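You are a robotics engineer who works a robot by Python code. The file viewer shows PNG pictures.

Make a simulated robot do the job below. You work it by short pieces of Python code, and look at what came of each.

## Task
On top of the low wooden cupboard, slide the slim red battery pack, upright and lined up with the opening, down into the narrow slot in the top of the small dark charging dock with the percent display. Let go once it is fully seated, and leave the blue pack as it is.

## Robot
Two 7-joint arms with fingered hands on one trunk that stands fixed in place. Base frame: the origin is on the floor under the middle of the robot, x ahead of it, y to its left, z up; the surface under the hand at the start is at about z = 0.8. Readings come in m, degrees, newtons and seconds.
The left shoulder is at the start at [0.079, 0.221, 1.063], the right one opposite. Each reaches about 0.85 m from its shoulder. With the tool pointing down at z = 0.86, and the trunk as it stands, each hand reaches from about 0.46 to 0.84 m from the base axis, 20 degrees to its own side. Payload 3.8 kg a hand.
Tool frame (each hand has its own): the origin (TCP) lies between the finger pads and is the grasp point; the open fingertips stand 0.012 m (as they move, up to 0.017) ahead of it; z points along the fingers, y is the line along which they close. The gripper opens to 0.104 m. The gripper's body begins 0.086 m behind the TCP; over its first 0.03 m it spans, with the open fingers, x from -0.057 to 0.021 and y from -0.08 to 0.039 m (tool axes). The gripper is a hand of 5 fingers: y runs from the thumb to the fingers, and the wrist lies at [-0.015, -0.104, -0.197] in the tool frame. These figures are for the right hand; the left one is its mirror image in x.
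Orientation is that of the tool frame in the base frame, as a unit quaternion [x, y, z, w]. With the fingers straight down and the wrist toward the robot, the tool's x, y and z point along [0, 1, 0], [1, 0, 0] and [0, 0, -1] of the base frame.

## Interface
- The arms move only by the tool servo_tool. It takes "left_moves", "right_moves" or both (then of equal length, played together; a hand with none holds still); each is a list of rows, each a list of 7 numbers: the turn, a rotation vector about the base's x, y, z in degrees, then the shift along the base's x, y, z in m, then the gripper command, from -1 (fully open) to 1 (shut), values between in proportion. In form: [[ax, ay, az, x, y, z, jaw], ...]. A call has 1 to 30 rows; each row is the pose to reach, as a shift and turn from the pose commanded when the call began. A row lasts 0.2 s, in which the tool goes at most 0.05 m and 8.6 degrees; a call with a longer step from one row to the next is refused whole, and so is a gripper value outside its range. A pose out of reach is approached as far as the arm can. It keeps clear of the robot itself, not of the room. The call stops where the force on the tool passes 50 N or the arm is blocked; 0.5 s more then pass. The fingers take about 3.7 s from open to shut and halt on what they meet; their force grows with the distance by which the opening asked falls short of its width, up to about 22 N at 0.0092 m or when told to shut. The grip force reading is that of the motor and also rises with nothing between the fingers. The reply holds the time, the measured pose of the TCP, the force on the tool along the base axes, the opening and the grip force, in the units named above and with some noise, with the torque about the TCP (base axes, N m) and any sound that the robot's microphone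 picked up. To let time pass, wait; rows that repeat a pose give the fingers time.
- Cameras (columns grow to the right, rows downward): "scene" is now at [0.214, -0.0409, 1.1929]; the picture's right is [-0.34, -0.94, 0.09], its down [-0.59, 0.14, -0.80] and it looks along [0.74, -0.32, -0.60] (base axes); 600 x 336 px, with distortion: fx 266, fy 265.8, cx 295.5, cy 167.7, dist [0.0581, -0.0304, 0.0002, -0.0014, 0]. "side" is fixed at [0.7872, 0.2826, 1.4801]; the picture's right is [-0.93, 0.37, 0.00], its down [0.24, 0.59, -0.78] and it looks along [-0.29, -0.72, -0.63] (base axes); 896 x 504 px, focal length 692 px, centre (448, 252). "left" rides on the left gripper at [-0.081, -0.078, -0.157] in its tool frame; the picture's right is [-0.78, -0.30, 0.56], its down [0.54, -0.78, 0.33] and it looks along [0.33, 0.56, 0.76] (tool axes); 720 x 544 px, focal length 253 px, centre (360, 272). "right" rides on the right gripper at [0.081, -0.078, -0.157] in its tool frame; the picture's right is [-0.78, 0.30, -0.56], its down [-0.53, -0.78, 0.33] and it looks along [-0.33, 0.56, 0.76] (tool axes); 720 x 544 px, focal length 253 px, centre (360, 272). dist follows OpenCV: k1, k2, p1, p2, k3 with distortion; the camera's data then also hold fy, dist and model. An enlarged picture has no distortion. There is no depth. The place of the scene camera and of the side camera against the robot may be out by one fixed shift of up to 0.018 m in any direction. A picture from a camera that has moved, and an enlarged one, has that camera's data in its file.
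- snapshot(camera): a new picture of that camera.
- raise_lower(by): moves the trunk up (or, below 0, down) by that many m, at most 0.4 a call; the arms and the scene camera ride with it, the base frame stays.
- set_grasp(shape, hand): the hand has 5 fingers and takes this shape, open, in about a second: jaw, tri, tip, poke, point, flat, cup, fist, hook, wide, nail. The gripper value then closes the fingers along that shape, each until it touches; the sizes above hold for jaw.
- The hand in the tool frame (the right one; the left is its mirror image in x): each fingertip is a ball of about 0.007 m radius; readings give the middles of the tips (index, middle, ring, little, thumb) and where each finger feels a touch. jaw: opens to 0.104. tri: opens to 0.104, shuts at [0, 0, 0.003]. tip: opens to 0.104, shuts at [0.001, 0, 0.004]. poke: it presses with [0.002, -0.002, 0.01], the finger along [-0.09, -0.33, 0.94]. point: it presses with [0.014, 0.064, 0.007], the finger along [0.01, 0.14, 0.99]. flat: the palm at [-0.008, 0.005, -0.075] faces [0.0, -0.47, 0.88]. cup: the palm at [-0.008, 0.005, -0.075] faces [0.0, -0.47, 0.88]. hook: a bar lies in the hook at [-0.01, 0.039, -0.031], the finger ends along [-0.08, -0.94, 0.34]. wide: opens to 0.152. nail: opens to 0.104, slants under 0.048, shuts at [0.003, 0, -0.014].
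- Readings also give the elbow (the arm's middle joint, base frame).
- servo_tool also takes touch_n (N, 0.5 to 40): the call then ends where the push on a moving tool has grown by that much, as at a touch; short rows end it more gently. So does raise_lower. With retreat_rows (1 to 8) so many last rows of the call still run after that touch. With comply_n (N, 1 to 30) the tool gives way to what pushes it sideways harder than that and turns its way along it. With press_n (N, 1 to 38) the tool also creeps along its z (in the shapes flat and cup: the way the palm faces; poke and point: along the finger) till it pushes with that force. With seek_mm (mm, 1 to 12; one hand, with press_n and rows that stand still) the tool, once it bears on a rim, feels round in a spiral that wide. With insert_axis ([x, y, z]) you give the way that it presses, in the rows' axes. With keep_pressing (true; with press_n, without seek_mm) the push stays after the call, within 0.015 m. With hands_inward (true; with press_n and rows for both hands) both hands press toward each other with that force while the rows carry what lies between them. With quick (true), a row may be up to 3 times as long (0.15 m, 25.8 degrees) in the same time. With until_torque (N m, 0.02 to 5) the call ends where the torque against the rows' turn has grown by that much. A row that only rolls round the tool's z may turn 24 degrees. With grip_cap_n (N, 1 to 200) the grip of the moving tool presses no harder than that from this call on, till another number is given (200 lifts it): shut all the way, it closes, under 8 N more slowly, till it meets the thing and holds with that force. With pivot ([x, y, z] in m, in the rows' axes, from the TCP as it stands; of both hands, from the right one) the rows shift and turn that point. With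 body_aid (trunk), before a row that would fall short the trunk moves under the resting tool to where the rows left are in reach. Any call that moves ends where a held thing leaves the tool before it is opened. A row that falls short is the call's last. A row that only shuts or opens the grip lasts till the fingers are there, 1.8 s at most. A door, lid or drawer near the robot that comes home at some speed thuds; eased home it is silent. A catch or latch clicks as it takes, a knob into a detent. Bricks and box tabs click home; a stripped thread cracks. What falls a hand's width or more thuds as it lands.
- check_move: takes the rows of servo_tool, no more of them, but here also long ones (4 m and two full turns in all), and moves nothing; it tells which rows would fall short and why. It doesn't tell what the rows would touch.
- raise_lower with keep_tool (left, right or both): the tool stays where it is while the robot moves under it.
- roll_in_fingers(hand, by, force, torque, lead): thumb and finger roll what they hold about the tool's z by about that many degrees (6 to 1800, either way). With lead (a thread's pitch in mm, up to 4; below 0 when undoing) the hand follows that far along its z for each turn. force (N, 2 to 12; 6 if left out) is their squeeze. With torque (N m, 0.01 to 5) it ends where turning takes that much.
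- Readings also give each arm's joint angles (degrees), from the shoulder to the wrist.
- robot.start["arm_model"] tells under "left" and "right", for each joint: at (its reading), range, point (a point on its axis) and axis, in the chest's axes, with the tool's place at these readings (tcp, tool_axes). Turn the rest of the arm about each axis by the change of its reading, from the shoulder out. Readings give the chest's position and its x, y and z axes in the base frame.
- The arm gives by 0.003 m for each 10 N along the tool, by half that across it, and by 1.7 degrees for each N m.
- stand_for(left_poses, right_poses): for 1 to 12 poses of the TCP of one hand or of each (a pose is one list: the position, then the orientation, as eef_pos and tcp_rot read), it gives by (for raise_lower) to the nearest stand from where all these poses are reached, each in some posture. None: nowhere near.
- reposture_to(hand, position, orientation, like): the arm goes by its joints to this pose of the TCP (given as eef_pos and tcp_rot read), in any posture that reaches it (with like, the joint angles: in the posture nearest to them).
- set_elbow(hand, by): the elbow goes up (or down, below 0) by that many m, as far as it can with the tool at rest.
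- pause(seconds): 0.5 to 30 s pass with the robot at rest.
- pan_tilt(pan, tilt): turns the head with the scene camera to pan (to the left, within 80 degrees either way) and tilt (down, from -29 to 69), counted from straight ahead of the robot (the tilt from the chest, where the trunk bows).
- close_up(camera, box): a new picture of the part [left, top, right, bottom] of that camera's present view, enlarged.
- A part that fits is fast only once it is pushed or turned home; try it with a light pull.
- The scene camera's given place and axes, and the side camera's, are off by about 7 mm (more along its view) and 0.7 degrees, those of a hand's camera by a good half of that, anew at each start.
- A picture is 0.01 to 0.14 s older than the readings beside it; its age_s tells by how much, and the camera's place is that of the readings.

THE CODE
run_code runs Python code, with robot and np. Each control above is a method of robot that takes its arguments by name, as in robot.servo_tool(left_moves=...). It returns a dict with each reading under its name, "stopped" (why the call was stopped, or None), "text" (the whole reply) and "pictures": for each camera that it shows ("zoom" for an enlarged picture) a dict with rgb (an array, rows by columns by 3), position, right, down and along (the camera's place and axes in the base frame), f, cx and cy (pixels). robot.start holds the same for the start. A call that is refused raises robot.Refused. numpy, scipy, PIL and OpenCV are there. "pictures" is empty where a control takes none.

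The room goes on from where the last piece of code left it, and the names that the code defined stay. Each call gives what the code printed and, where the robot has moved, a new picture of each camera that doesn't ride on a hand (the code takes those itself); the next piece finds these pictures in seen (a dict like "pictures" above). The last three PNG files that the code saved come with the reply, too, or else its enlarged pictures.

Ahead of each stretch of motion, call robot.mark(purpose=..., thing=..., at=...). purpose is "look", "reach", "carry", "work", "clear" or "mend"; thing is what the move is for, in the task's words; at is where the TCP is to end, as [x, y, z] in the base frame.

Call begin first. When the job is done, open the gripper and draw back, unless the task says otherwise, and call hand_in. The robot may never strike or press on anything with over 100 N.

Request:
begin()

```text
The code runs in /workdir/runs/start0.
time_s: 0.0
left_eef_pos: [0.4865, 0.0049, 1.0877]
left_tcp_rot: [0.707, 0.708, 0.001, 0.0]
left_contact_force: [0.2, -0.4, -0.5]
left_moment: [-0.02, -0.02, -0.01]
left_gripper_width: 0.1037
left_finger_force: 0.2
left_shape: jaw
left_fingertips: [[-0.0056, 0.0578, 0.0027], [0.0107, 0.0586, 0.0035], [0.0278, 0.0606, 0.0008], [0.0428, 0.0565, -0.0189], [0.0002, -0.0583, 0.0024]]
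left_joint angles: [109.9, 19.9, -57.6, 104.9, 64.5, -115.2, 70.8]
left_elbow: [0.3578, 0.2976, 1.1121]
right_eef_pos: [0.3453, -0.3582, 1.1354]
right_tcp_rot: [0.707, 0.708, -0.001, 0.0]
right_contact_force: [-0.1, 0.6, -0.1]
right_moment: [-0.02, 0.02, 0.0]
right_gripper_width: 0.104
right_finger_force: 0.0
right_shape: jaw
right_fingertips: [[0.0067, 0.059, 0.0033], [-0.0107, 0.0587, 0.0042], [-0.0281, 0.059, 0.0008], [-0.0428, 0.0567, -0.0194], [0.0, -0.0588, 0.0024]]
right_joint angles: [22.7, 87.2, 51.4, 122.8, 100.8, -110.6, 32.9]
right_elbow: [0.096, -0.5167, 1.0738]
trunk travel left (down, up): [-0.15, 0.306]
chest position: [0.0411, -0.0001, 1.0718]
chest axes: [[0.9702, 0.0004, -0.2424], [-0.0004, 1.0, 0.0001], [0.2424, 0.0, 0.9702]]
head pan, tilt: [-20.6, 23.6]
at 0 s; pictures: scene, side
```

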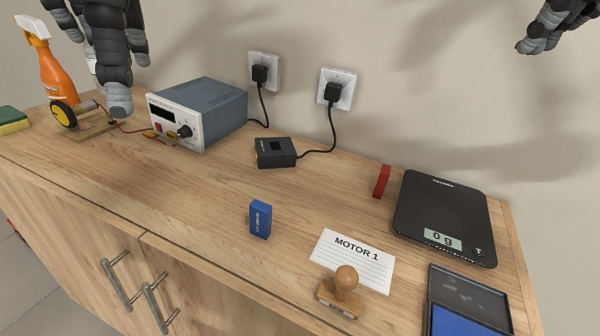

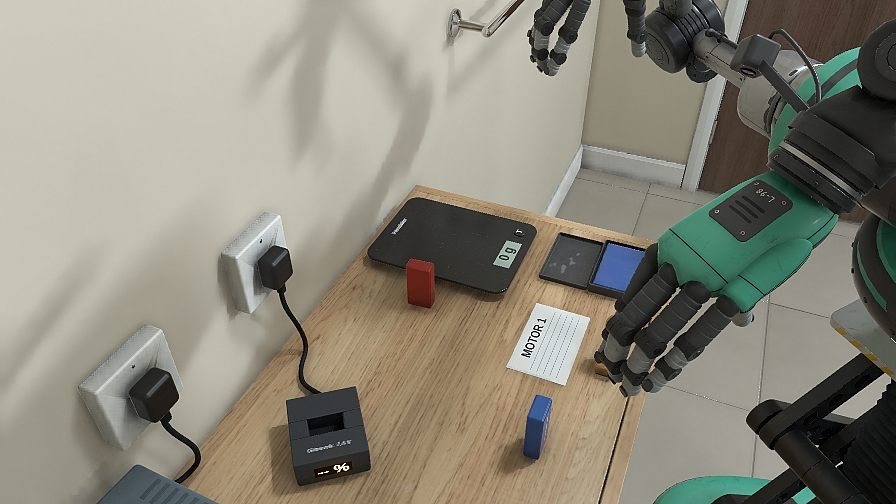

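```python
from PIL import Image
import cv2
st=robot.start
print(st.keys())
for k,v in st['pictures'].items():
    print(k,{a:(b if a!='rgb' else b.shape) for a,b in v.items()})
def save(p,name):
    Image.fromarray(np.asarray(p['rgb']).astype(np.uint8)).save(name)
def cu(cam,box,name):
    r=robot.close_up(camera=cam,box=box)
    p=r['pictures']['zoom']; save(p,name); print(name,{a:(b if a!='rgb' else b.shape) for a,b in p.items()})
    return p
side_dock=cu('side',[260,370,400,500],'side_dock.png')
side_red=cu('side',[370,240,480,325],'side_red.png')
sc_dock=cu('scene',[235,120,325,180],'sc_dock.png')
print(st['arm_model'])
```

```text
dict_keys(['stopped', 'text', 'time_s', 'left_eef_pos', 'left_tcp_rot', 'left_contact_force', 'left_moment', 'left_gripper_width', 'left_finger_force', 'left_shape', 'left_fingertips', 'left_joint angles', 'left_elbow', 'right_eef_pos', 'right_tcp_rot', 'right_contact_force', 'right_moment', 'right_gripper_width', 'right_finger_force', 'right_shape', 'right_fingertips', 'right_joint angles', 'right_elbow', 'trunk travel left (down, up)', 'chest position', 'chest axes', 'head pan, tilt', 'pictures', 'arm_model'])
scene {'position': array([ 0.214 , -0.0409,  1.1929]), 'right': array([-0.3408, -0.9363,  0.0852]), 'down': array([-0.586 ,  0.1407, -0.798 ]), 'along': array([ 0.7352, -0.3219, -0.5966]), 'f': 266.0, 'cx': 295.5, 'cy': 167.7, 'fy': 265.8, 'dist': array([ 0.0581, -0.0304,  0.0002, -0.0014,  0.    ]), 'model': 'radial', 'age_s': 0.026, 'rgb': (336, 600, 3)}
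right {'position': array([ 0.2679, -0.2756,  1.2928]), 'right': array([ 0.2982, -0.7746,  0.5577]), 'down': array([-0.7757, -0.5371, -0.3314]), 'along': array([ 0.5562, -0.3338, -0.761 ]), 'f': 253.0, 'cx': 360.0, 'cy': 272.0, 'age_s': 0.037, 'rgb': (544, 720, 3)}
left {'position': array([ 0.4099, -0.0762,  1.2439]), 'right': array([-0.2957, -0.7752, -0.5581]), 'down': array([-0.7783,  0.5343, -0.3297]), 'along': array([ 0.5538,  0.3369, -0.7615]), 'f': 253.0, 'cx': 360.0, 'cy': 272.0, 'age_s': 0.025, 'rgb': (544, 720, 3)}
side {'position': array([0.7872, 0.2826, 1.4801]), 'right': array([-0.9274,  0.3742,  0.    ]), 'down': array([ 0.2364,  0.586 , -0.775 ]), 'along': array([-0.29  , -0.7187, -0.6319]), 'f': 692.4, 'cx': 448.0, 'cy': 252.0, 'age_s': 0.044, 'rgb': (504, 896, 3)}
side_dock.png {'position': array([0.7872, 0.2826, 1.4801]), 'right': array([-0.9274,  0.3742,  0.    ]), 'down': array([ 0.2364,  0.586 , -0.775 ]), 'along': array([-0.29  , -0.7187, -0.6319]), 'f': 2684.2, 'cx': 905.5, 'cy': -457.5, 'age_s': 0.044, 'rgb': (504, 896, 3)}
side_red.png {'position': array([0.7872, 0.2826, 1.4801]), 'right': array([-0.9274,  0.3742,  0.    ]), 'down': array([ 0.2364,  0.586 , -0.775 ]), 'along': array([-0.29  , -0.7187, -0.6319]), 'f': 4105.3, 'cx': 584.4, 'cy': 71.2, 'age_s': 0.044, 'rgb': (504, 896, 3)}
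sc_dock.png {'position': array([ 0.214 , -0.0409,  1.1929]), 'right': array([-0.3408, -0.9363,  0.0852]), 'down': array([-0.586 ,  0.1407, -0.798 ]), 'along': array([ 0.7352, -0.3219, -0.5966]), 'f': 1473.6, 'cx': 385.0, 'cy': 263.6, 'age_s': 0.026, 'rgb': (332, 600, 3)}
{'left': {'at': [109.93, 19.87, -57.59, 104.87, 64.51, -115.17, 70.79], 'range': [[-66.0, 170.0], [-23.0, 147.0], [-147.0, 147.0], [2.0, 144.0], [-164.0, 164.0], [-115.0, 115.0], [-172.0, 172.0]], 'point': [[0.0397, 0.1522, 0.0002], [0.0397, 0.2212, 0.0002], [0.1171, 0.251, 0.0283], [0.3004, 0.297, 0.1117], [0.3113, 0.211, 0.1778], [0.2794, 0.0204, 0.2892], [0.3222, 0.0204, 0.2546]], 'axis': [[0.0, -1.0, 0.0001], [-0.3412, 0.0001, 0.94], [-0.8841, -0.3399, -0.3208], [0.4592, -0.5042, -0.7314], [0.143, 0.8546, -0.4993], [-0.5937, -0.3296, -0.7341], [-0.7775, -0.0001, 0.6289]], 'slides': [False, False, False, False, False, False, False], 'tcp': [0.4286, 0.0054, 0.1231], 'tool_axes': [[-0.0005, 1.0, -0.0004], [0.9702, 0.0005, 0.2425], [0.2425, -0.0003, -0.9702]]}, 'right': {'at': [22.73, 87.22, 51.37, 122.76, 100.85, -110.6, 32.9], 'range': [[-66.0, 170.0], [-23.0, 147.0], [-147.0, 147.0], [2.0, 144.0], [-164.0, 164.0], [-115.0, 115.0], [-172.0, 172.0]], 'point': [[0.0397, -0.152, 0.0002], [0.0397, -0.221, 0.0002], [0.0413, -0.3085, -0.0037], [0.0532, -0.5138, 0.0156], [0.0812, -0.4859, 0.1172], [0.1304, -0.3724, 0.3028], [0.1732, -0.3724, 0.2683]], 'axis': [[0.0, -1.0, 0.0001], [-0.9223, 0.0, -0.3866], [0.0187, -0.9988, -0.0446], [-0.9615, -0.0302, 0.2732], [0.2205, 0.5087, 0.8322], [0.3421, -0.8393, 0.4224], [0.7775, 0.0003, -0.6289]], 'slides': [False, False, False, False, False, False, False], 'tcp': [0.2795, -0.3573, 0.1368], 'tool_axes': [[-0.0006, 1.0, -0.0002], [0.9702, 0.0006, 0.2424], [0.2424, 0.0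, -0.9702]]}}
at 0 s; pictures: side_dock.png, side_red.png, sc_dock.png
```

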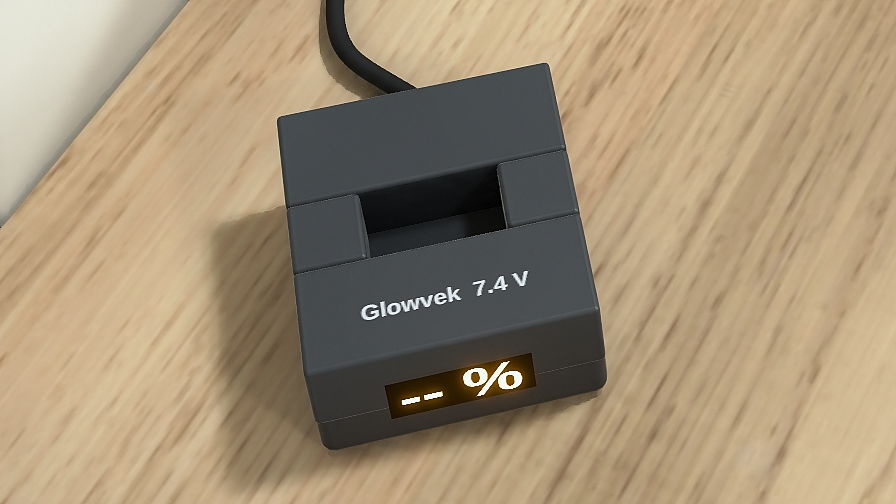

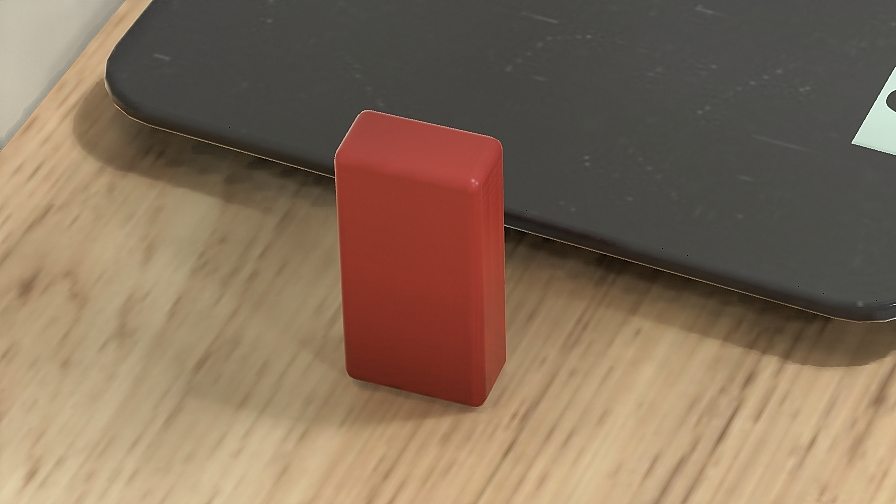

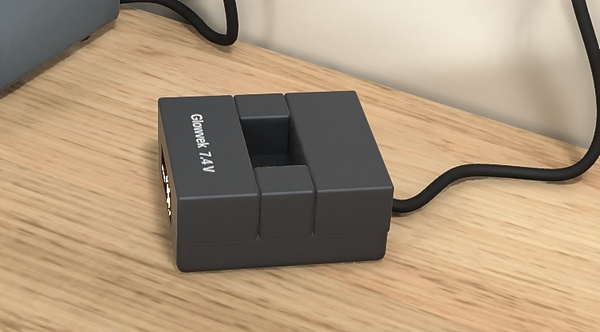

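```python
sc_red=cu('scene',[340,155,430,205],'sc_red.png')
R0=robot.snapshot(camera='right')['pictures']['right']; save(R0,'r0.png')
L0=robot.snapshot(camera='left')['pictures']['left']; save(L0,'l0.png')
```

```text
sc_red.png {'position': array([ 0.214 , -0.0409,  1.1929]), 'right': array([-0.3408, -0.9363,  0.0852]), 'down': array([-0.586 ,  0.1407, -0.798 ]), 'along': array([ 0.7352, -0.3219, -0.5966]), 'f': 1766.9, 'cx': -289.7, 'cy': 84.4, 'age_s': 0.026, 'rgb': (332, 600, 3)}
at 0 s; pictures: sc_red.png, r0.png, l0.png
```

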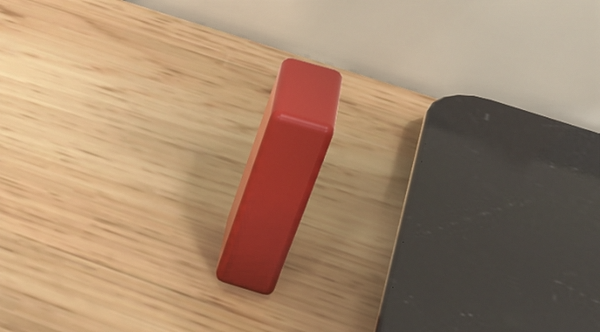

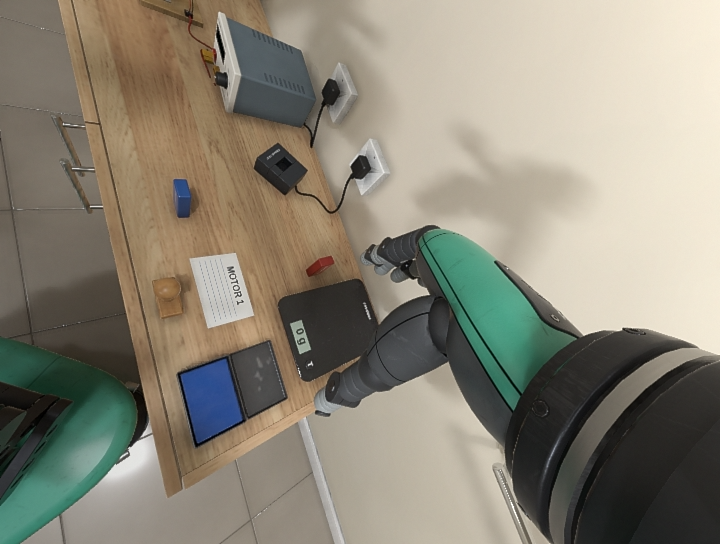

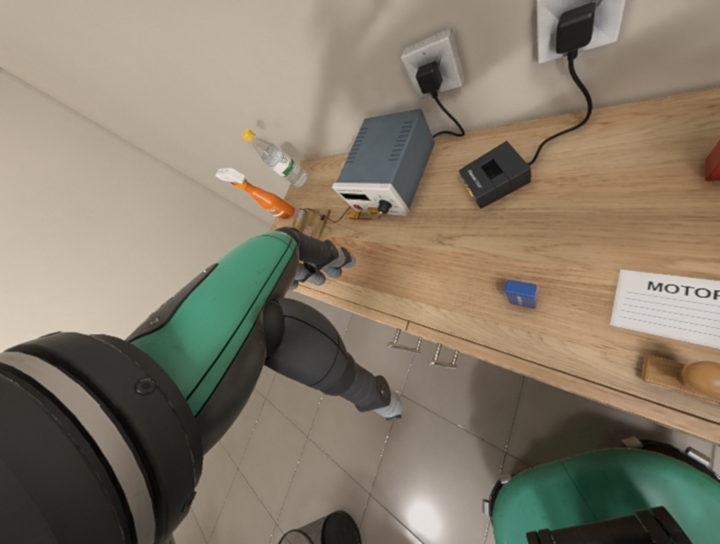

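```python
r_dock=cu('right',[240,135,325,200],'r_dock.png')
r_red=cu('right',[280,235,360,295],'r_red.png')
l_dock=cu('left',[445,135,545,215],'l_dock.png')
```

```text
r_dock.png {'position': array([ 0.2679, -0.2756,  1.2928]), 'right': array([ 0.2982, -0.7746,  0.5577]), 'down': array([-0.7757, -0.5371, -0.3314]), 'along': array([ 0.5562, -0.3338, -0.761 ]), 'f': 2117.3, 'cx': 1008.6, 'cy': 1146.6, 'age_s': 0.037, 'rgb': (544, 720, 3)}
r_red.png {'position': array([ 0.2679, -0.2756,  1.2928]), 'right': array([ 0.2982, -0.7746,  0.5577]), 'down': array([-0.7757, -0.5371, -0.3314]), 'along': array([ 0.5562, -0.3338, -0.761 ]), 'f': 2276.9, 'cx': 720.0, 'cy': 335.0, 'age_s': 0.037, 'rgb': (544, 720, 3)}
l_dock.png {'position': array([ 0.4099, -0.0762,  1.2439]), 'right': array([-0.2957, -0.7752, -0.5581]), 'down': array([-0.7783,  0.5343, -0.3297]), 'along': array([ 0.5538,  0.3369, -0.7615]), 'f': 1720.3, 'cx': -558.0, 'cy': 931.6, 'age_s': 0.025, 'rgb': (544, 720, 3)}
at 0 s; pictures: r_dock.png, r_red.png, l_dock.png
```

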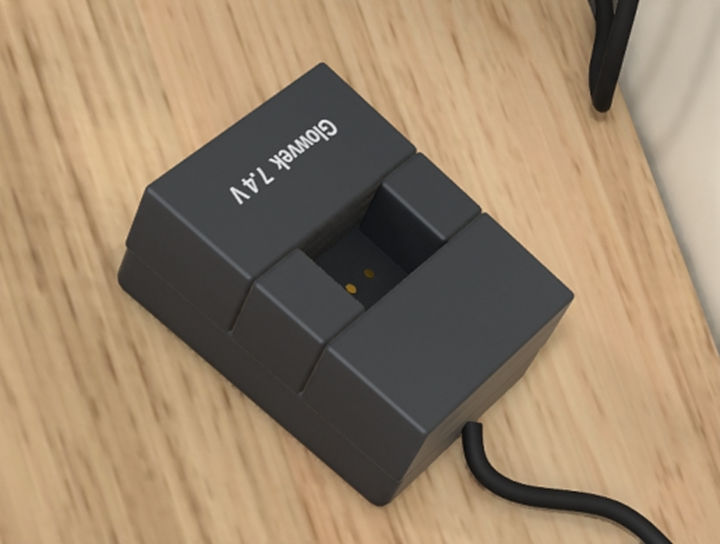

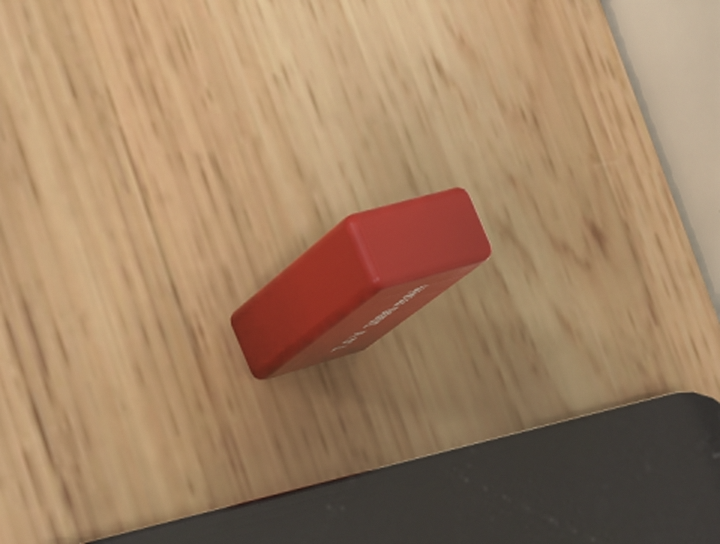

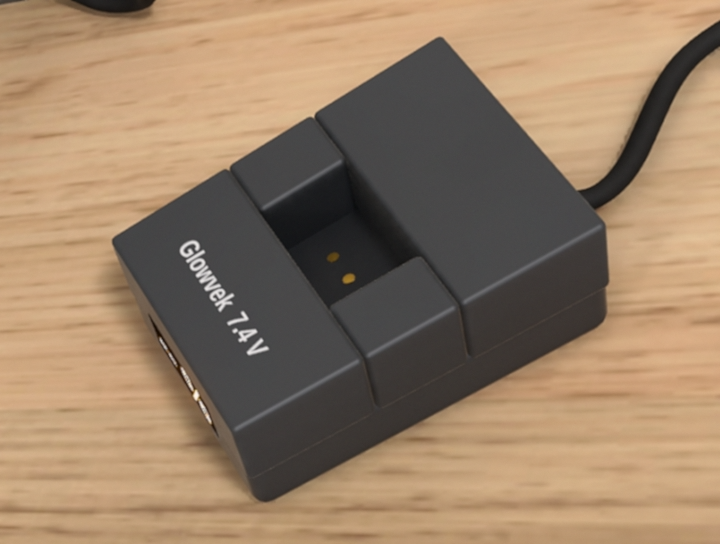

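```python
from scipy.optimize import least_squares
from scipy.spatial.transform import Rotation as Rot
def camR(p): 
    M=np.array([p['right'],p['down'],p['along']]).T
    U,_,Vt=np.linalg.svd(M); return U@Vt
def proj(p,X,corr=None):
    R=camR(p); t=np.array(p['position'],float)
    if corr is not None:
        t=t+R@corr[:3]; R=R@Rot.from_rotvec(corr[3:]).as_matrix()
    c=(np.atleast_2d(X)-t)@R
    return np.c_[p['f']*c[:,0]/c[:,2]+p['cx'],p['f']*c[:,1]/c[:,2]+p['cy']]
def ray(p,uv,corr=None):
    R=camR(p); t=np.array(p['position'],float)
    if corr is not None:
        t=t+R@corr[:3]; R=R@Rot.from_rotvec(corr[3:]).as_matrix()
    d=R@np.array([(uv[0]-p['cx'])/p['f'],(uv[1]-p['cy'])/p['f'],1]); return t,d/np.linalg.norm(d)
def tri(obs):
    A=np.zeros((3,3));b=np.zeros(3)
    for o in obs:
        t,d=ray(*o);M=np.eye(3)-np.outer(d,d);A+=M;b+=M@t
    X=np.linalg.solve(A,b)
    return X,[round(1000*np.linalg.norm(np.cross(X-ray(*o)[0],ray(*o)[1])),1) for o in obs]
D={'side':(side_dock,dict(FL=(305,372),FR=(601,307),BL=(277,116),BR=(550,62),sBL=(358,193),sBR=(498,163),sFL=(368,258),sFR=(507,229),bFL=(325,452),bFR=(608,388))),
'scene':(sc_dock,dict(FL=(158,97),FR=(175,199),BL=(356,90),BR=(394,188),sFL=(243,119),sBL=(291,117),sFR=(253,167),sBR=(306,165),bFR=(178,273),bBR=(385,259))),
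'right':(r_dock,dict(FL=(323,61),FR=(147,186),BL=(575,295),BR=(425,433),sFL=(381,182),sBL=(445,241),sFR=(302,248),sBR=(366,308),bFR=(116,283),bBR=(382,508))),
'left':(l_dock,dict(FL=(111,241),FR=(234,431),BL=(441,36),BR=(607,225),sFL=(260,208),sBL=(345,158),sFR=(331,308),sBR=(421,255),bFR=(259,503),bBR=(606,320)))}
P={'side':(side_red,{(1,-1,1):(364,108),(-1,-1,1):(504,138),(-1,1,1):(478,187),(1,1,1):(333,157),(1,1,0):(346,378),(-1,1,0):(482,409),(-1,-1,0):(507,362)}),
'scene':(sc_red,{(1,1,1):(284,57),(1,-1,1):(343,71),(-1,-1,1):(334,131),(-1,1,1):(272,115),(-1,1,0):(215,281),(-1,-1,0):(272,296)}),
'right':(r_red,{(-1,1,1):(347,214),(1,1,1):(465,185),(1,-1,1):(494,258),(-1,-1,1):(377,288),(-1,1,0):(229,317),(-1,-1,0):(256,382)})}
np.set_printoptions(precision=4,suppress=True,linewidth=160)
for S in (D,P):
    keys=[]
    for c in S:
        for k in S[c][1]:
            if k not in keys: keys.append(k)
    for k in keys:
        obs=[(S[c][0],S[c][1][k]) for c in S if k in S[c][1]]
        if len(obs)>1: print(k,*tri(obs))
```

```text
FL [ 0.7746 -0.1657  0.8438] [np.float64(7.2), np.float64(7.5), np.float64(6.0), np.float64(8.0)]
FR [ 0.6952 -0.1559  0.8447] [np.float64(5.9), np.float64(6.0), np.float64(4.9), np.float64(6.2)]
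BL [ 0.7637 -0.2544  0.8437] [np.float64(7.6), np.float64(7.7), np.float64(6.2), np.float64(8.3)]
BR [ 0.6839 -0.2443  0.8448] [np.float64(6.4), np.float64(6.4), np.float64(5.1), np.float64(7.0)]
sBL [ 0.7482 -0.2188  0.8437] [np.float64(6.9), np.float64(6.9), np.float64(6.0), np.float64(7.2)]
sBR [ 0.7082 -0.2139  0.8444] [np.float64(6.6), np.float64(6.6), np.float64(5.4), np.float64(7.1)]
sFL [ 0.7509 -0.1969  0.8436] [np.float64(6.2), np.float64(7.3), np.float64(5.9), np.float64(6.8)]
sFR [ 0.7119 -0.192   0.8434] [np.float64(6.1), np.float64(7.0), np.float64(4.8), np.float64(7.5)]
bFR [ 0.6964 -0.1566  0.8062] [np.float64(5.2), np.float64(5.8), np.float64(5.1), np.float64(5.7)]
bBR [ 0.6744 -0.24    0.8172] [np.float64(4.7), np.float64(3.1), np.float64(5.7)]
(1, -1, 1) [ 0.5591 -0.4051  0.8778] [np.float64(4.9), np.float64(4.0), np.float64(7.5)]
(-1, -1, 1) [ 0.5336 -0.3832  0.8783] [np.float64(4.5), np.float64(3.5), np.float64(6.5)]
(-1, 1, 1) [ 0.5453 -0.3695  0.8782] [np.float64(4.3), np.float64(3.1), np.float64(6.2)]
(1, 1, 1) [ 0.5714 -0.3916  0.8773] [np.float64(5.0), np.float64(3.7), np.float64(7.3)]
(-1, 1, 0) [ 0.5457 -0.3699  0.8095] [np.float64(4.0), np.float64(3.0), np.float64(5.6)]
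(-1, -1, 0) [ 0.5342 -0.3833  0.8097] [np.float64(3.8), np.float64(3.8), np.float64(5.8)]
at 0 s; pictures: none, as the robot has not moved
```

```python
def cu(cam,box,name):
    r=robot.close_up(camera=cam,box=box)
    p=r['pictures']['zoom']; save(p,name)
    return p
side_card=cu('side',[480,290,620,470],'side_card.png')
sc_card=cu('scene',[235,195,405,300],'sc_card.png')
r_card=cu('right',[130,170,300,335],'r_card.png')
```

```text
at 0 s; pictures: side_card.png, sc_card.png, r_card.png
```

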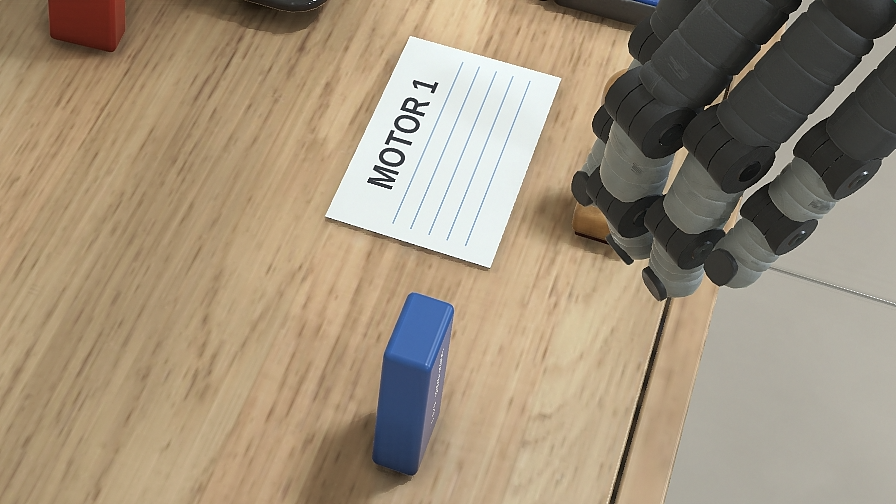

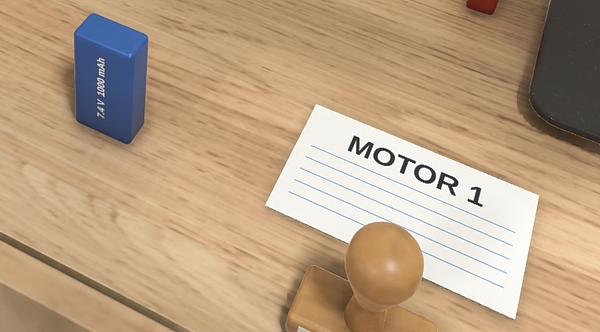

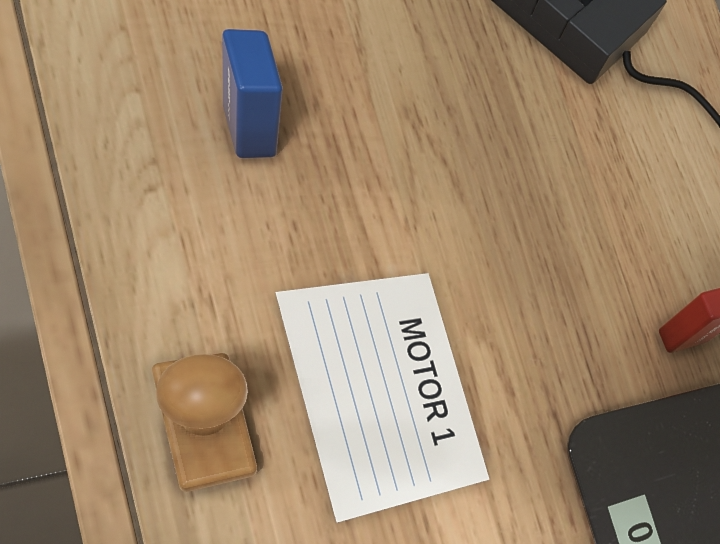

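```python
l_card=cu('left',[490,225,720,365],'l_card.png')
l_sock=cu('left',[390,0,640,130],'l_sock.png')
r_sock=cu('right',[280,55,430,200],'r_sock.png')
```

```text
at 0 s; pictures: l_card.png, l_sock.png, r_sock.png
```

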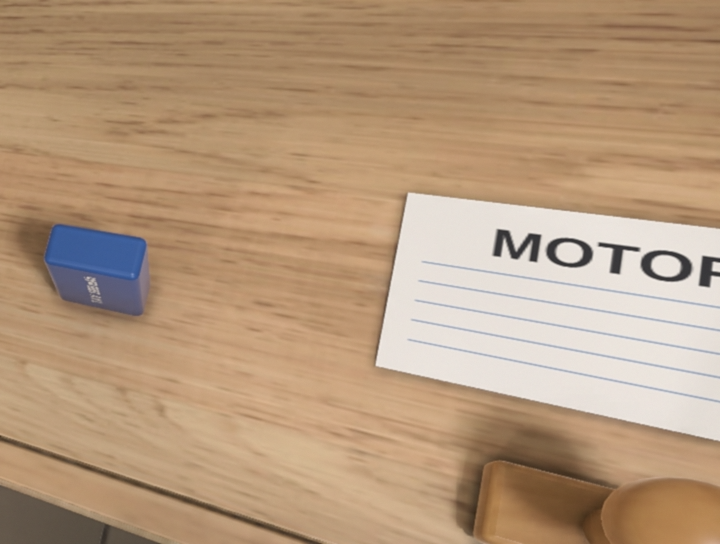

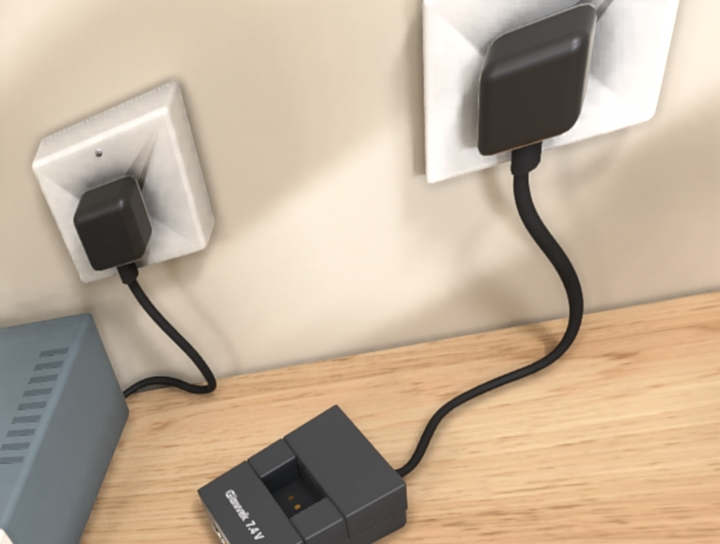

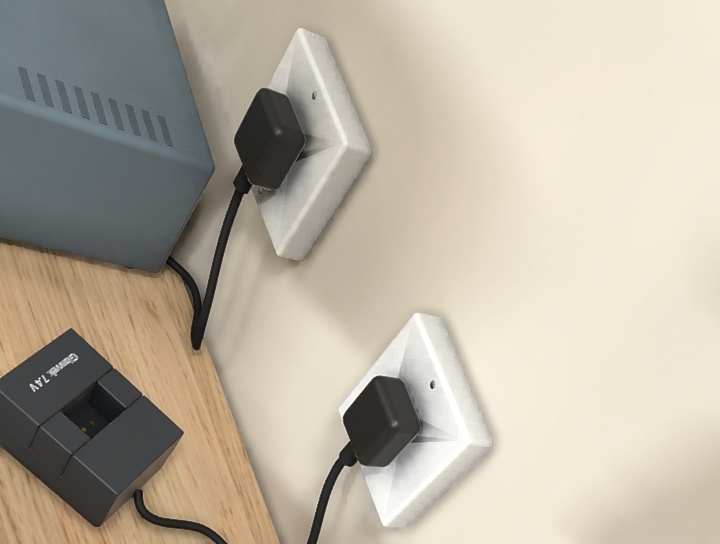

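```python
side_sock=cu('side',[60,200,330,460],'side_sock.png')
sc_sock=cu('scene',[235,40,370,120],'sc_sock.png')
side_rh=cu('side',[500,0,680,100],'side_rh.png')
```

```text
at 0 s; pictures: side_sock.png, sc_sock.png, side_rh.png
```

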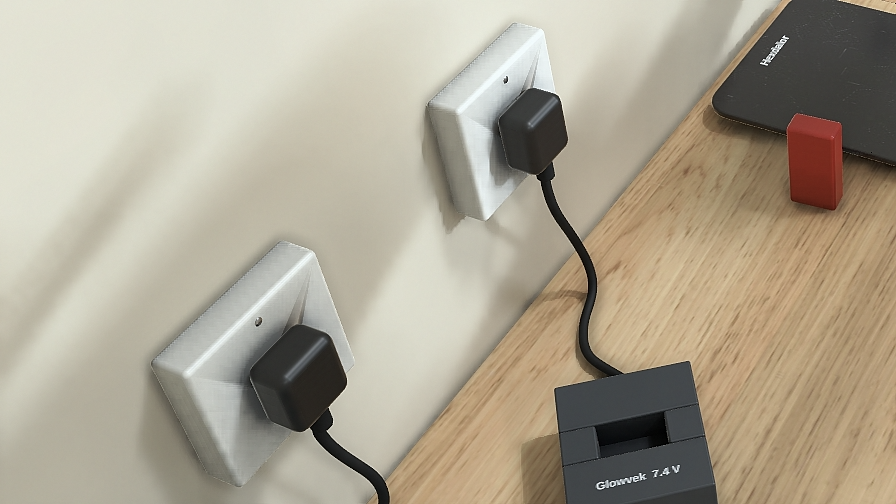

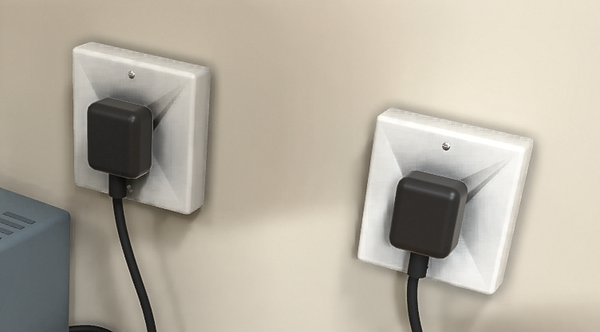

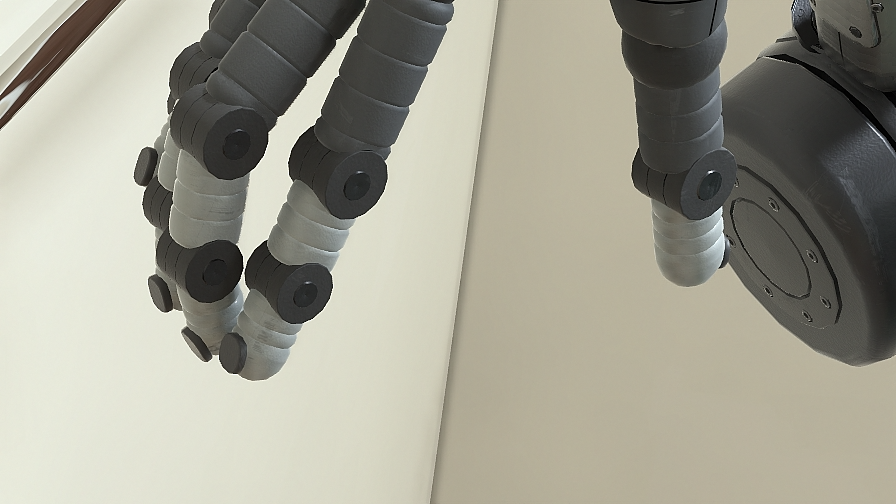

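```python
LM={'cTL':[('side',side_card,(325.5,217)),('scene',sc_card,(316.5,104)),('right',r_card,(429,273)),('left',l_card,(408,192.5))],
'cTR':[('side',side_card,(410.5,36.5)),('scene',sc_card,(539,196.5)),('right',r_card,(489.5,479))],
'cBL':[('side',side_card,(489.5,267.5)),('scene',sc_card,(265.5,205.5)),('right',r_card,(275.5,292.5)),('left',l_card,(376,366))],
'cBR':[('side',side_card,(561.5,78)),('scene',sc_card,(515.5,319)),('right',r_card,(337.5,521.5))],
's1':[('side',side_sock,(258.5,321.5)),('scene',sc_sock,(132,74.5)),('right',r_sock,(314.5,96)),('left',l_sock,(99,153))],
's2':[('side',side_sock,(506,79.5)),('scene',sc_sock,(446,146)),('right',r_sock,(433,384.5))]}
def toolT(r,h='right'):
    return np.array(r[h+'_eef_pos']),Rot.from_quat(r[h+'_tcp_rot']).as_matrix()
p0,Rt0=toolT(st)
tips=np.array(st['right_fingertips'])@Rt0.T+p0
KN=[('side',side_rh,tips[0],(259,351),0.0015),('side',side_rh,tips[4],(689,254),0.0015)]
cams=['side','scene','right','left']
def dockpts(q,zt):
    x,y,yaw,W,Lf,Lb,H,sw,sl=q
    u=np.array([np.cos(yaw),np.sin(yaw),0]);v=np.array([-np.sin(yaw),np.cos(yaw),0]);o=np.array([x,y,zt+H]);dz=np.array([0,0,-H])
    d=dict(FL=o-u*W/2-v*Lf,FR=o+u*W/2-v*Lf,BL=o-u*W/2+v*Lb,BR=o+u*W/2+v*Lb,sFL=o-u*sw/2-v*sl/2,sFR=o+u*sw/2-v*sl/2,sBL=o-u*sw/2+v*sl/2,sBR=o+u*sw/2+v*sl/2)
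    for k in ['FL','FR','BL','BR']: d['b'+k]=d[k]+dz
    return d
def packpt(q,zt,k):
    x,y,yaw,A,B,H=q
    a=np.array([np.cos(yaw),np.sin(yaw),0]);b=np.array([-np.sin(yaw),np.cos(yaw),0])
    return np.array([x,y,zt+H*k[2]])+a*A/2*k[0]+b*B/2*k[1]
def unpack(z):
    C={c:z[6*i:6*i+6] for i,c in enumerate(cams)}
    return C,z[24:27],z[27],z[28:37],z[37:43],z[43:].reshape(-1,3)
def res(z):
    C,sh,zt,dq,pq,L=unpack(z);r=[]
    dp=dockpts(dq,zt)
    for c,(p,o) in D.items():
        for k,uv in o.items(): r+=list((proj(p,dp[k],C[c])[0]-uv)/(2.0 if k[0]!='b' else 4))
    for c,(p,o) in P.items():
        for k,uv in o.items(): r+=list((proj(p,packpt(pq,zt,k),C[c])[0]-uv)/3.0)
    for i,(k,o) in enumerate(LM.items()):
        for c,p,uv in o: r+=list((proj(p,L[i],C[c])[0]-uv)/1.0)
        if k[0]=='c': r.append((L[i][2]-zt-0.0004)/0.0003)
    for c,p,X,uv,s in KN:
        r+=list((proj(p,X,C[c])[0]-uv)/p['f']*np.linalg.norm(X-p['position'])/s)
    for c in cams:
        R=camR(st['pictures'][c])
        if c in('side','scene'):
            r+=list((C[c][:3]-R.T@sh)/np.array([.003,.003,.006]))+list(C[c][3:]/np.radians(.45))
        else:
            r+=list(C[c][:3]/np.array([.0018,.0018,.0035]))+list(C[c][3:]/np.radians(.27))
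    r+=list(sh/0.009)
    return np.array(r)
z0=np.r_[np.zeros(27),0.805,[.73,-.205,np.radians(173),.08,.045,.045,.038,.04,.02],[.55,-.387,np.radians(-40),.034,.018,.068],np.concatenate([tri([(p,uv) for c,p,uv in o])[0] for o in LM.values()])]
s=least_squares(res,z0,x_scale=0.001)
C,sh,zt,dq,pq,L=unpack(s.x)
cov=np.linalg.inv(s.jac.T@s.jac);sd=np.sqrt(np.diag(cov))
print(s.cost*2,len(s.fun)-len(s.x))
for c in cams: print(c,C[c][:3],np.degrees(C[c][3:]))
print('sh',sh,'zt',zt,sd[27]);print('dock',dq,np.degrees(dq[2]),sd[28:37]);print('pack',pq,np.degrees(pq[2]),sd[37:43]);print(L)
print(s.fun[-31:])
```

```text
55.4359753160073 134
side [0.0034 0.0131 0.0131] [ 0.1243 -0.1181 -0.0851]
scene [-0.0007  0.013   0.0115] [ 0.1402 -0.2737 -0.3916]
right [ 0.0012  0.0003 -0.0031] [-0.339   0.2046  0.1827]
left [-0.0006 -0.0006 -0.0021] [ 0.1319  0.0999 -0.2157]
sh [-0.002   0.0005 -0.0154] zt 0.7971113310244214 0.003007890997856623
dock [ 0.7322 -0.2058  3.0208  0.0797  0.045   0.0447  0.0377  0.0398  0.0224] 173.07927301698564 [0.0026 0.0018 0.0035 0.0006 0.0004 0.0004 0.0006 0.0005 0.0003]
pack [ 0.5547 -0.3887 -0.7075  0.0339  0.0182  0.0678] -40.534792162581674 [0.0016 0.0021 0.0111 0.0005 0.0004 0.0007]
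[[ 0.497  -0.2356  0.7975]
 [ 0.4066 -0.3263  0.7975]
 [ 0.4424 -0.1818  0.7975]
 [ 0.3525 -0.2727  0.7977]
 [ 0.8902 -0.2116  0.9901]
 [ 0.7516 -0.3508  0.9906]]
[ 0.0438 -0.5218 -0.1611 -0.2301  0.4535  0.4675  0.5136  0.2763 -0.2623 -0.189   0.1166 -0.1785  0.6644  0.3116 -0.6083 -0.8703  0.6807  0.1612 -0.8946
 -1.2554  0.7577  0.6767 -0.3511 -0.3478 -0.6041  0.4884  0.3701 -0.7991 -0.2261  0.0536 -1.7111]
at 0 s; pictures: none, as the robot has not moved
```

```python
def Rdown(yaw):
    t=np.radians(yaw); y=np.array([np.cos(t),np.sin(t),0]); z=np.array([0,0,-1.]); return np.c_[np.cross(y,z),y,z]
def gval(w): return float(np.clip(1-2*w/0.104,-1,1))
def row(pa,Ra,pb,Rb,g):
    return [float(v) for v in np.r_[np.degrees(Rot.from_matrix(Rb@Ra.T).as_rotvec()),np.array(pb)-pa,g]]
Rg=Rdown(np.degrees(pq[2])); Rd=Rdown(np.degrees(dq[2])-180)
way=[([pq[0],pq[1],0.90],Rg),([pq[0],pq[1],0.852],Rg),([pq[0],pq[1],0.92],Rg),([dq[0],dq[1],0.91],Rd),([dq[0],dq[1],0.86],Rd),([dq[0]-0.04,dq[1],0.99],Rd)]
r=robot.check_move(right_moves=[row(p0,Rt0,p,R,-0.1) for p,R in way]); print(r['text'])
# wall / back edge
def onz(p,uv,z,c):
    t,d=ray(p,uv,C[c]); return t+d*(z-t[2])/d[2]
for uv in [(400,490),(700,95)]:
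    X=onz(side_sock,uv,zt,'side'); print(X,(X[0]-X[1])*.7071)
print(tri([(r_dock,(369,273),C['right']),(l_dock,(333,257),C['left'])]),tri([(r_dock,(351,289),C['right']),(l_dock,(349,279),C['left'])]))
```

```text
every row is in reach
right fingertips at the last pose, as now bent (base frame): [[0.75, -0.206, 0.989], [0.749, -0.223, 0.988], [0.747, -0.24, 0.992], [0.743, -0.255, 1.011], [0.633, -0.198, 0.989]]
[ 0.8636 -0.2468  0.7971] 0.7852046055286184
[ 0.5998 -0.534   0.7971] 0.801735304087908
(array([ 0.7411, -0.2066,  0.8157]), [np.float64(0.0), np.float64(0.0)]) (array([ 0.7322, -0.2057,  0.8153]), [np.float64(0.0), np.float64(0.0)])
at 0 s; pictures: scene, side
```

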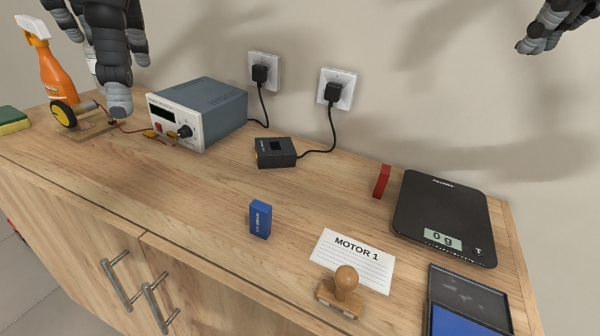

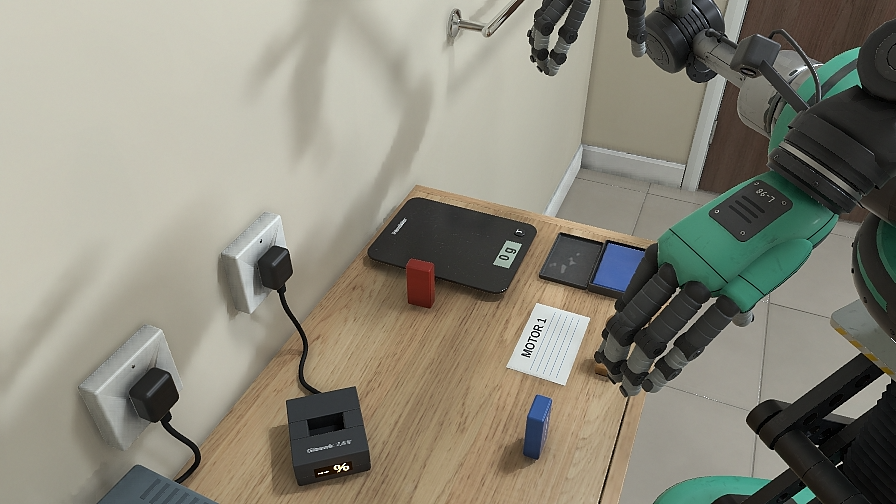

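```python
cmd={'p':p0.copy(),'R':Rt0.copy(),'g':-1.0}
def ease(t): return t*t*(3-2*t)
def bez(pts,s):
    pts=[np.array(p,float) for p in pts]
    while len(pts)>1: pts=[a*(1-s)+b*s for a,b in zip(pts,pts[1:])]
    return pts[0]
def plan(ctrl,Rb,g,n,rot_span=(0,1)):
    pa,Ra,ga=cmd['p'],cmd['R'],cmd['g']
    ss=np.linspace(0,1,400);Q=np.array([bez([pa]+list(ctrl),s) for s in ss])
    d=np.r_[0,np.cumsum(np.linalg.norm(np.diff(Q,axis=0),axis=1))]; d=d/d[-1] if d[-1]>1e-9 else ss
    rv=Rot.from_matrix(Rb@Ra.T).as_rotvec();rows=[]
    for i in range(1,n+1):
        t=i/n;e=ease(t);s=np.interp(e,d,ss);p=bez([pa]+list(ctrl),s)
        er=ease(np.clip((t-rot_span[0])/(rot_span[1]-rot_span[0]),0,1))
        rows.append([float(v) for v in np.r_[np.degrees(rv*er),p-pa,ga+(g-ga)*t]])
    return rows
def show(r):
    for k in ['stopped','time_s','right_eef_pos','right_tcp_rot','right_contact_force','right_moment','right_gripper_width','right_finger_force','right_fingertips','right_joint angles','right_elbow','chest position']: print(k,r.get(k))
    for k in r:
        if k not in st and k not in('pictures',): print(k,r[k])
def go(rows,**kw):
    r=robot.servo_tool(right_moves=rows,**kw)
    l=np.array(rows[-1]);cmd['p']=cmd['p']+l[3:6];cmd['R']=Rot.from_rotvec(np.radians(l[:3])).as_matrix()@cmd['R'];cmd['g']=l[6]
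    show(r);return r
grasp=np.array([pq[0],pq[1],zt+pq[5]-0.013])+0.002*Rg[:,0]
pre=grasp+[0,0,0.04]
rows=plan([[0.45,-0.375,1.09],pre+[0,0,0.11],pre],Rg,gval(0.058),14,(0,0.9))
print(np.array(rows)); print(robot.check_move(right_moves=rows)['text'])
robot.mark(purpose='reach',thing='red battery pack',at=[float(v) for v in grasp])
r=robot.set_grasp(shape='tri',hand='right'); print(r['right_fingertips'])
r1=go(rows); print(cmd)
R1=robot.snapshot(camera='right')['pictures']['right']; save(R1,'r1.png')
side1=cu('side',[330,180,530,320],'side1.png')
sc1=cu('scene',[320,110,470,205],'sc1.png')
```

```text
[[  0.0009  -0.0019  -0.7269   0.0045  -0.0007  -0.002   -0.9368]
 [  0.0033  -0.0072  -2.7451   0.017   -0.0027  -0.0078  -0.8736]
 [  0.007   -0.0152  -5.811    0.036   -0.0056  -0.0173  -0.8104]
 [  0.0117  -0.0253  -9.681    0.0596  -0.0091  -0.0307  -0.7473]
 [  0.017   -0.0369 -14.1113   0.0861  -0.0129  -0.0479  -0.6841]
 [  0.0227  -0.0493 -18.8584   0.1136  -0.0167  -0.0688  -0.6209]
 [  0.0285  -0.0619 -23.6786   0.1403  -0.0202  -0.0931  -0.5577]
 [  0.0341  -0.0741 -28.3282   0.1643  -0.0233  -0.1202  -0.4945]
 [  0.0392  -0.0852 -32.5637   0.1838  -0.0257  -0.149   -0.4313]
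 [  0.0435  -0.0945 -36.1412   0.1977  -0.0274  -0.1775  -0.3681]
 [  0.0468  -0.1015 -38.8173   0.206   -0.0284  -0.2036  -0.3049]
 [  0.0486  -0.1055 -40.3482   0.2096  -0.0288  -0.2246  -0.2418]
 [  0.0489  -0.1062 -40.6158   0.2106  -0.0289  -0.2385  -0.1786]
 [  0.0489  -0.1062 -40.6158   0.2107  -0.0289  -0.2435  -0.1154]]
every row is in reach
right fingertips at the last pose, as now bent (base frame): [[0.604, -0.42, 0.891], [0.593, -0.433, 0.89], [0.582, -0.446, 0.894], [0.571, -0.456, 0.913], [0.511, -0.348, 0.891]]
[[0.0082, 0.0575, 0.0029], [-0.0083, 0.0595, 0.0038], [-0.0245, -0.0084, -0.05], [-0.0354, -0.009, -0.0547], [0.0, -0.0588, 0.0024]]
stopped None
time_s 4.3
right_eef_pos [0.5563, -0.385, 0.8911]
right_tcp_rot [0.908, 0.419, -0.002, -0.001]
right_contact_force [0.1, -0.5, -0.5]
right_moment [-0.01, -0.01, -0.03]
right_gripper_width 0.0567
right_finger_force 0.1
right_fingertips [[0.0091, 0.036, 0.0034], [-0.0089, 0.0359, 0.0036], [-0.0247, -0.0074, -0.0553], [-0.0357, -0.0081, -0.0622], [-0.0004, -0.0363, 0.0031]]
right_joint angles [-20.6, 116.8, 28.9, 110.4, 69.6, -67.7, 85.5]
right_elbow [0.1842, -0.4736, 1.1682]
chest position [0.041, -0.0001, 1.0721]
right joints allow a turn about the tool's z of [120.0, -190.0]
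{'p': array([ 0.556 , -0.3871,  0.8919]), 'R': array([[ 0.6499,  0.76  , -0.    ],
       [ 0.76  , -0.6499,  0.    ],
       [ 0.    , -0.    , -1.    ]]), 'g': np.float64(-0.11538461538461542)}
at 4 s; pictures: scene, side, r1.png, side1.png, sc1.png
```

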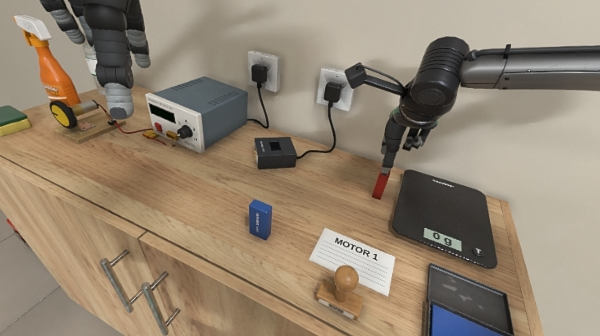

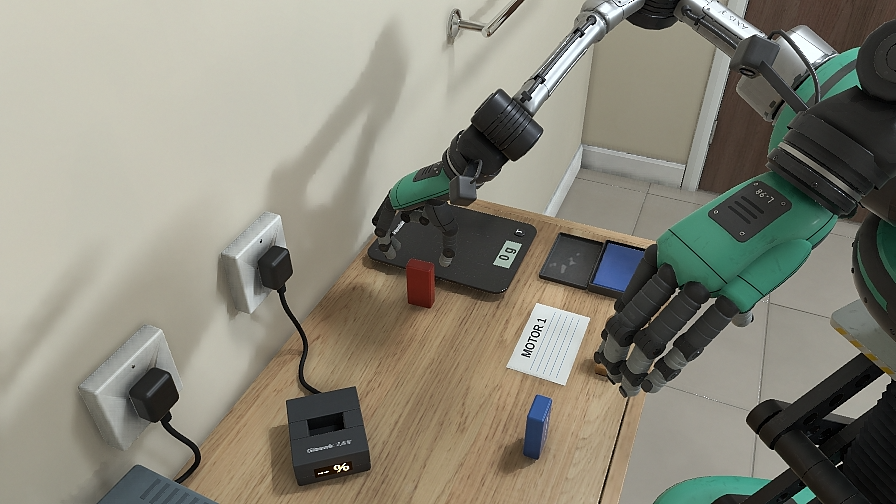

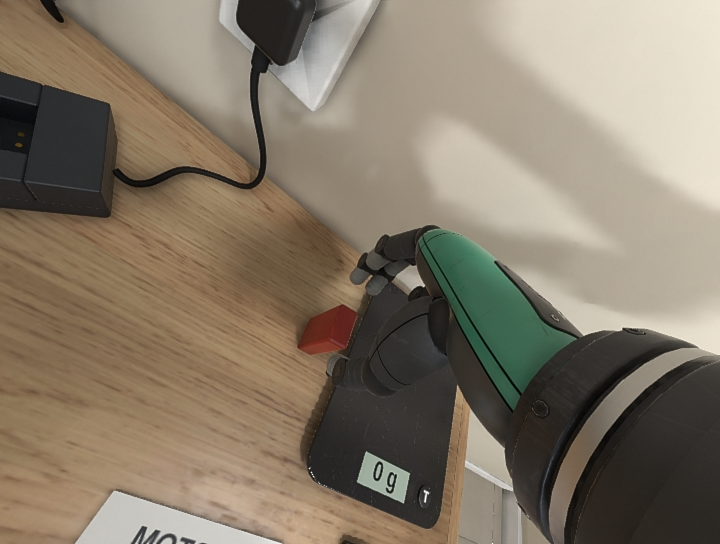

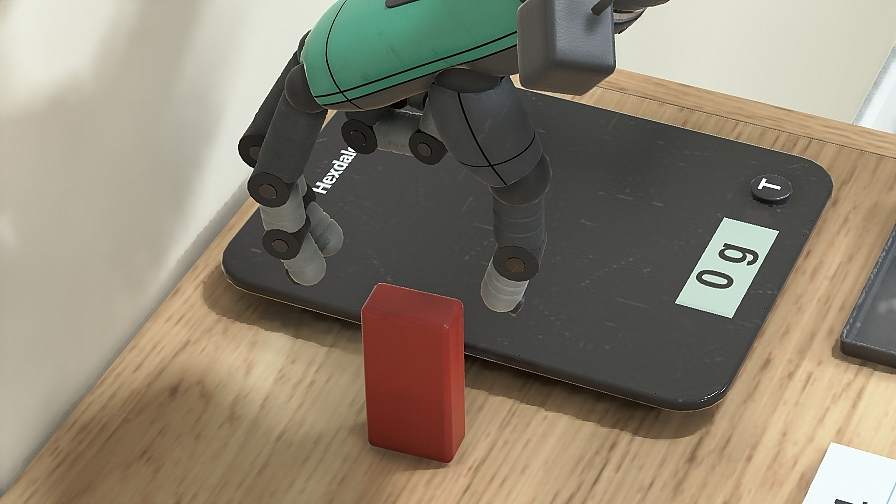

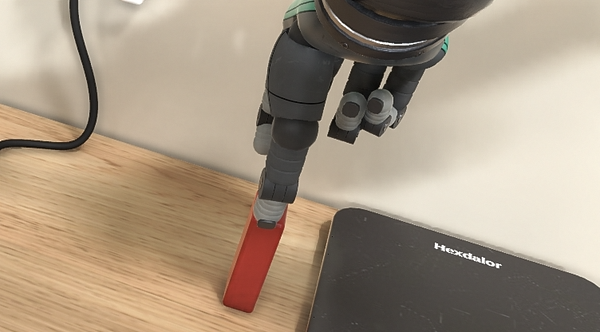

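```python
def tipsW(r):
    p,R=toolT(r); return np.array(r['right_fingertips'])@R.T+p
import itertools
def overlay(p,c,name,tp=None,boxes=(),pts=()):
    im=np.ascontiguousarray(np.asarray(p['rgb']).astype(np.uint8)).copy()
    im=(255*(im/255.)**0.75).astype(np.uint8)
    S=16
    if tp is not None:
        for X in tp[[0,1,4]]:
            uv=proj(p,X,C[c])[0];rad=p['f']*0.007/np.dot(X-p['position'],p['along'])
            cv2.circle(im,tuple(int(v*S) for v in uv),int(rad*S),(0,255,255),1,cv2.LINE_AA,4)
    for B in boxes:
        for a,b in B:
            A_,B_=proj(p,[a,b],C[c]);cv2.line(im,tuple(int(v*S) for v in A_),tuple(int(v*S) for v in B_),(0,255,0),1,cv2.LINE_AA,4)
    Image.fromarray(im).save(name)
def packedges(q,zt):
    ks=list(itertools.product((-1,1),(-1,1),(0,1)))
    return [(packpt(q,zt,a),packpt(q,zt,b)) for a,b in itertools.combinations(ks,2) if sum(x!=y for x,y in zip(a,b))==1]
r1z=cu('right',[260,250,440,390],'tmp.png')
side1z=cu('side',[360,225,480,315],'tmp.png')
sc1z=cu('scene',[340,140,440,205],'tmp.png')
for p,c,n in[(r1z,'right','a.png'),(side1z,'side','b.png'),(sc1z,'scene','c.png')]:
    overlay(p,c,n,tipsW(r1),[packedges(pq,zt)]);print(p['position'])
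```

```text
[ 0.5507 -0.2724  1.0486]
[0.7872 0.2826 1.4801]
[ 0.2139 -0.041   1.1933]
at 4 s; pictures: a.png, b.png, c.png
```

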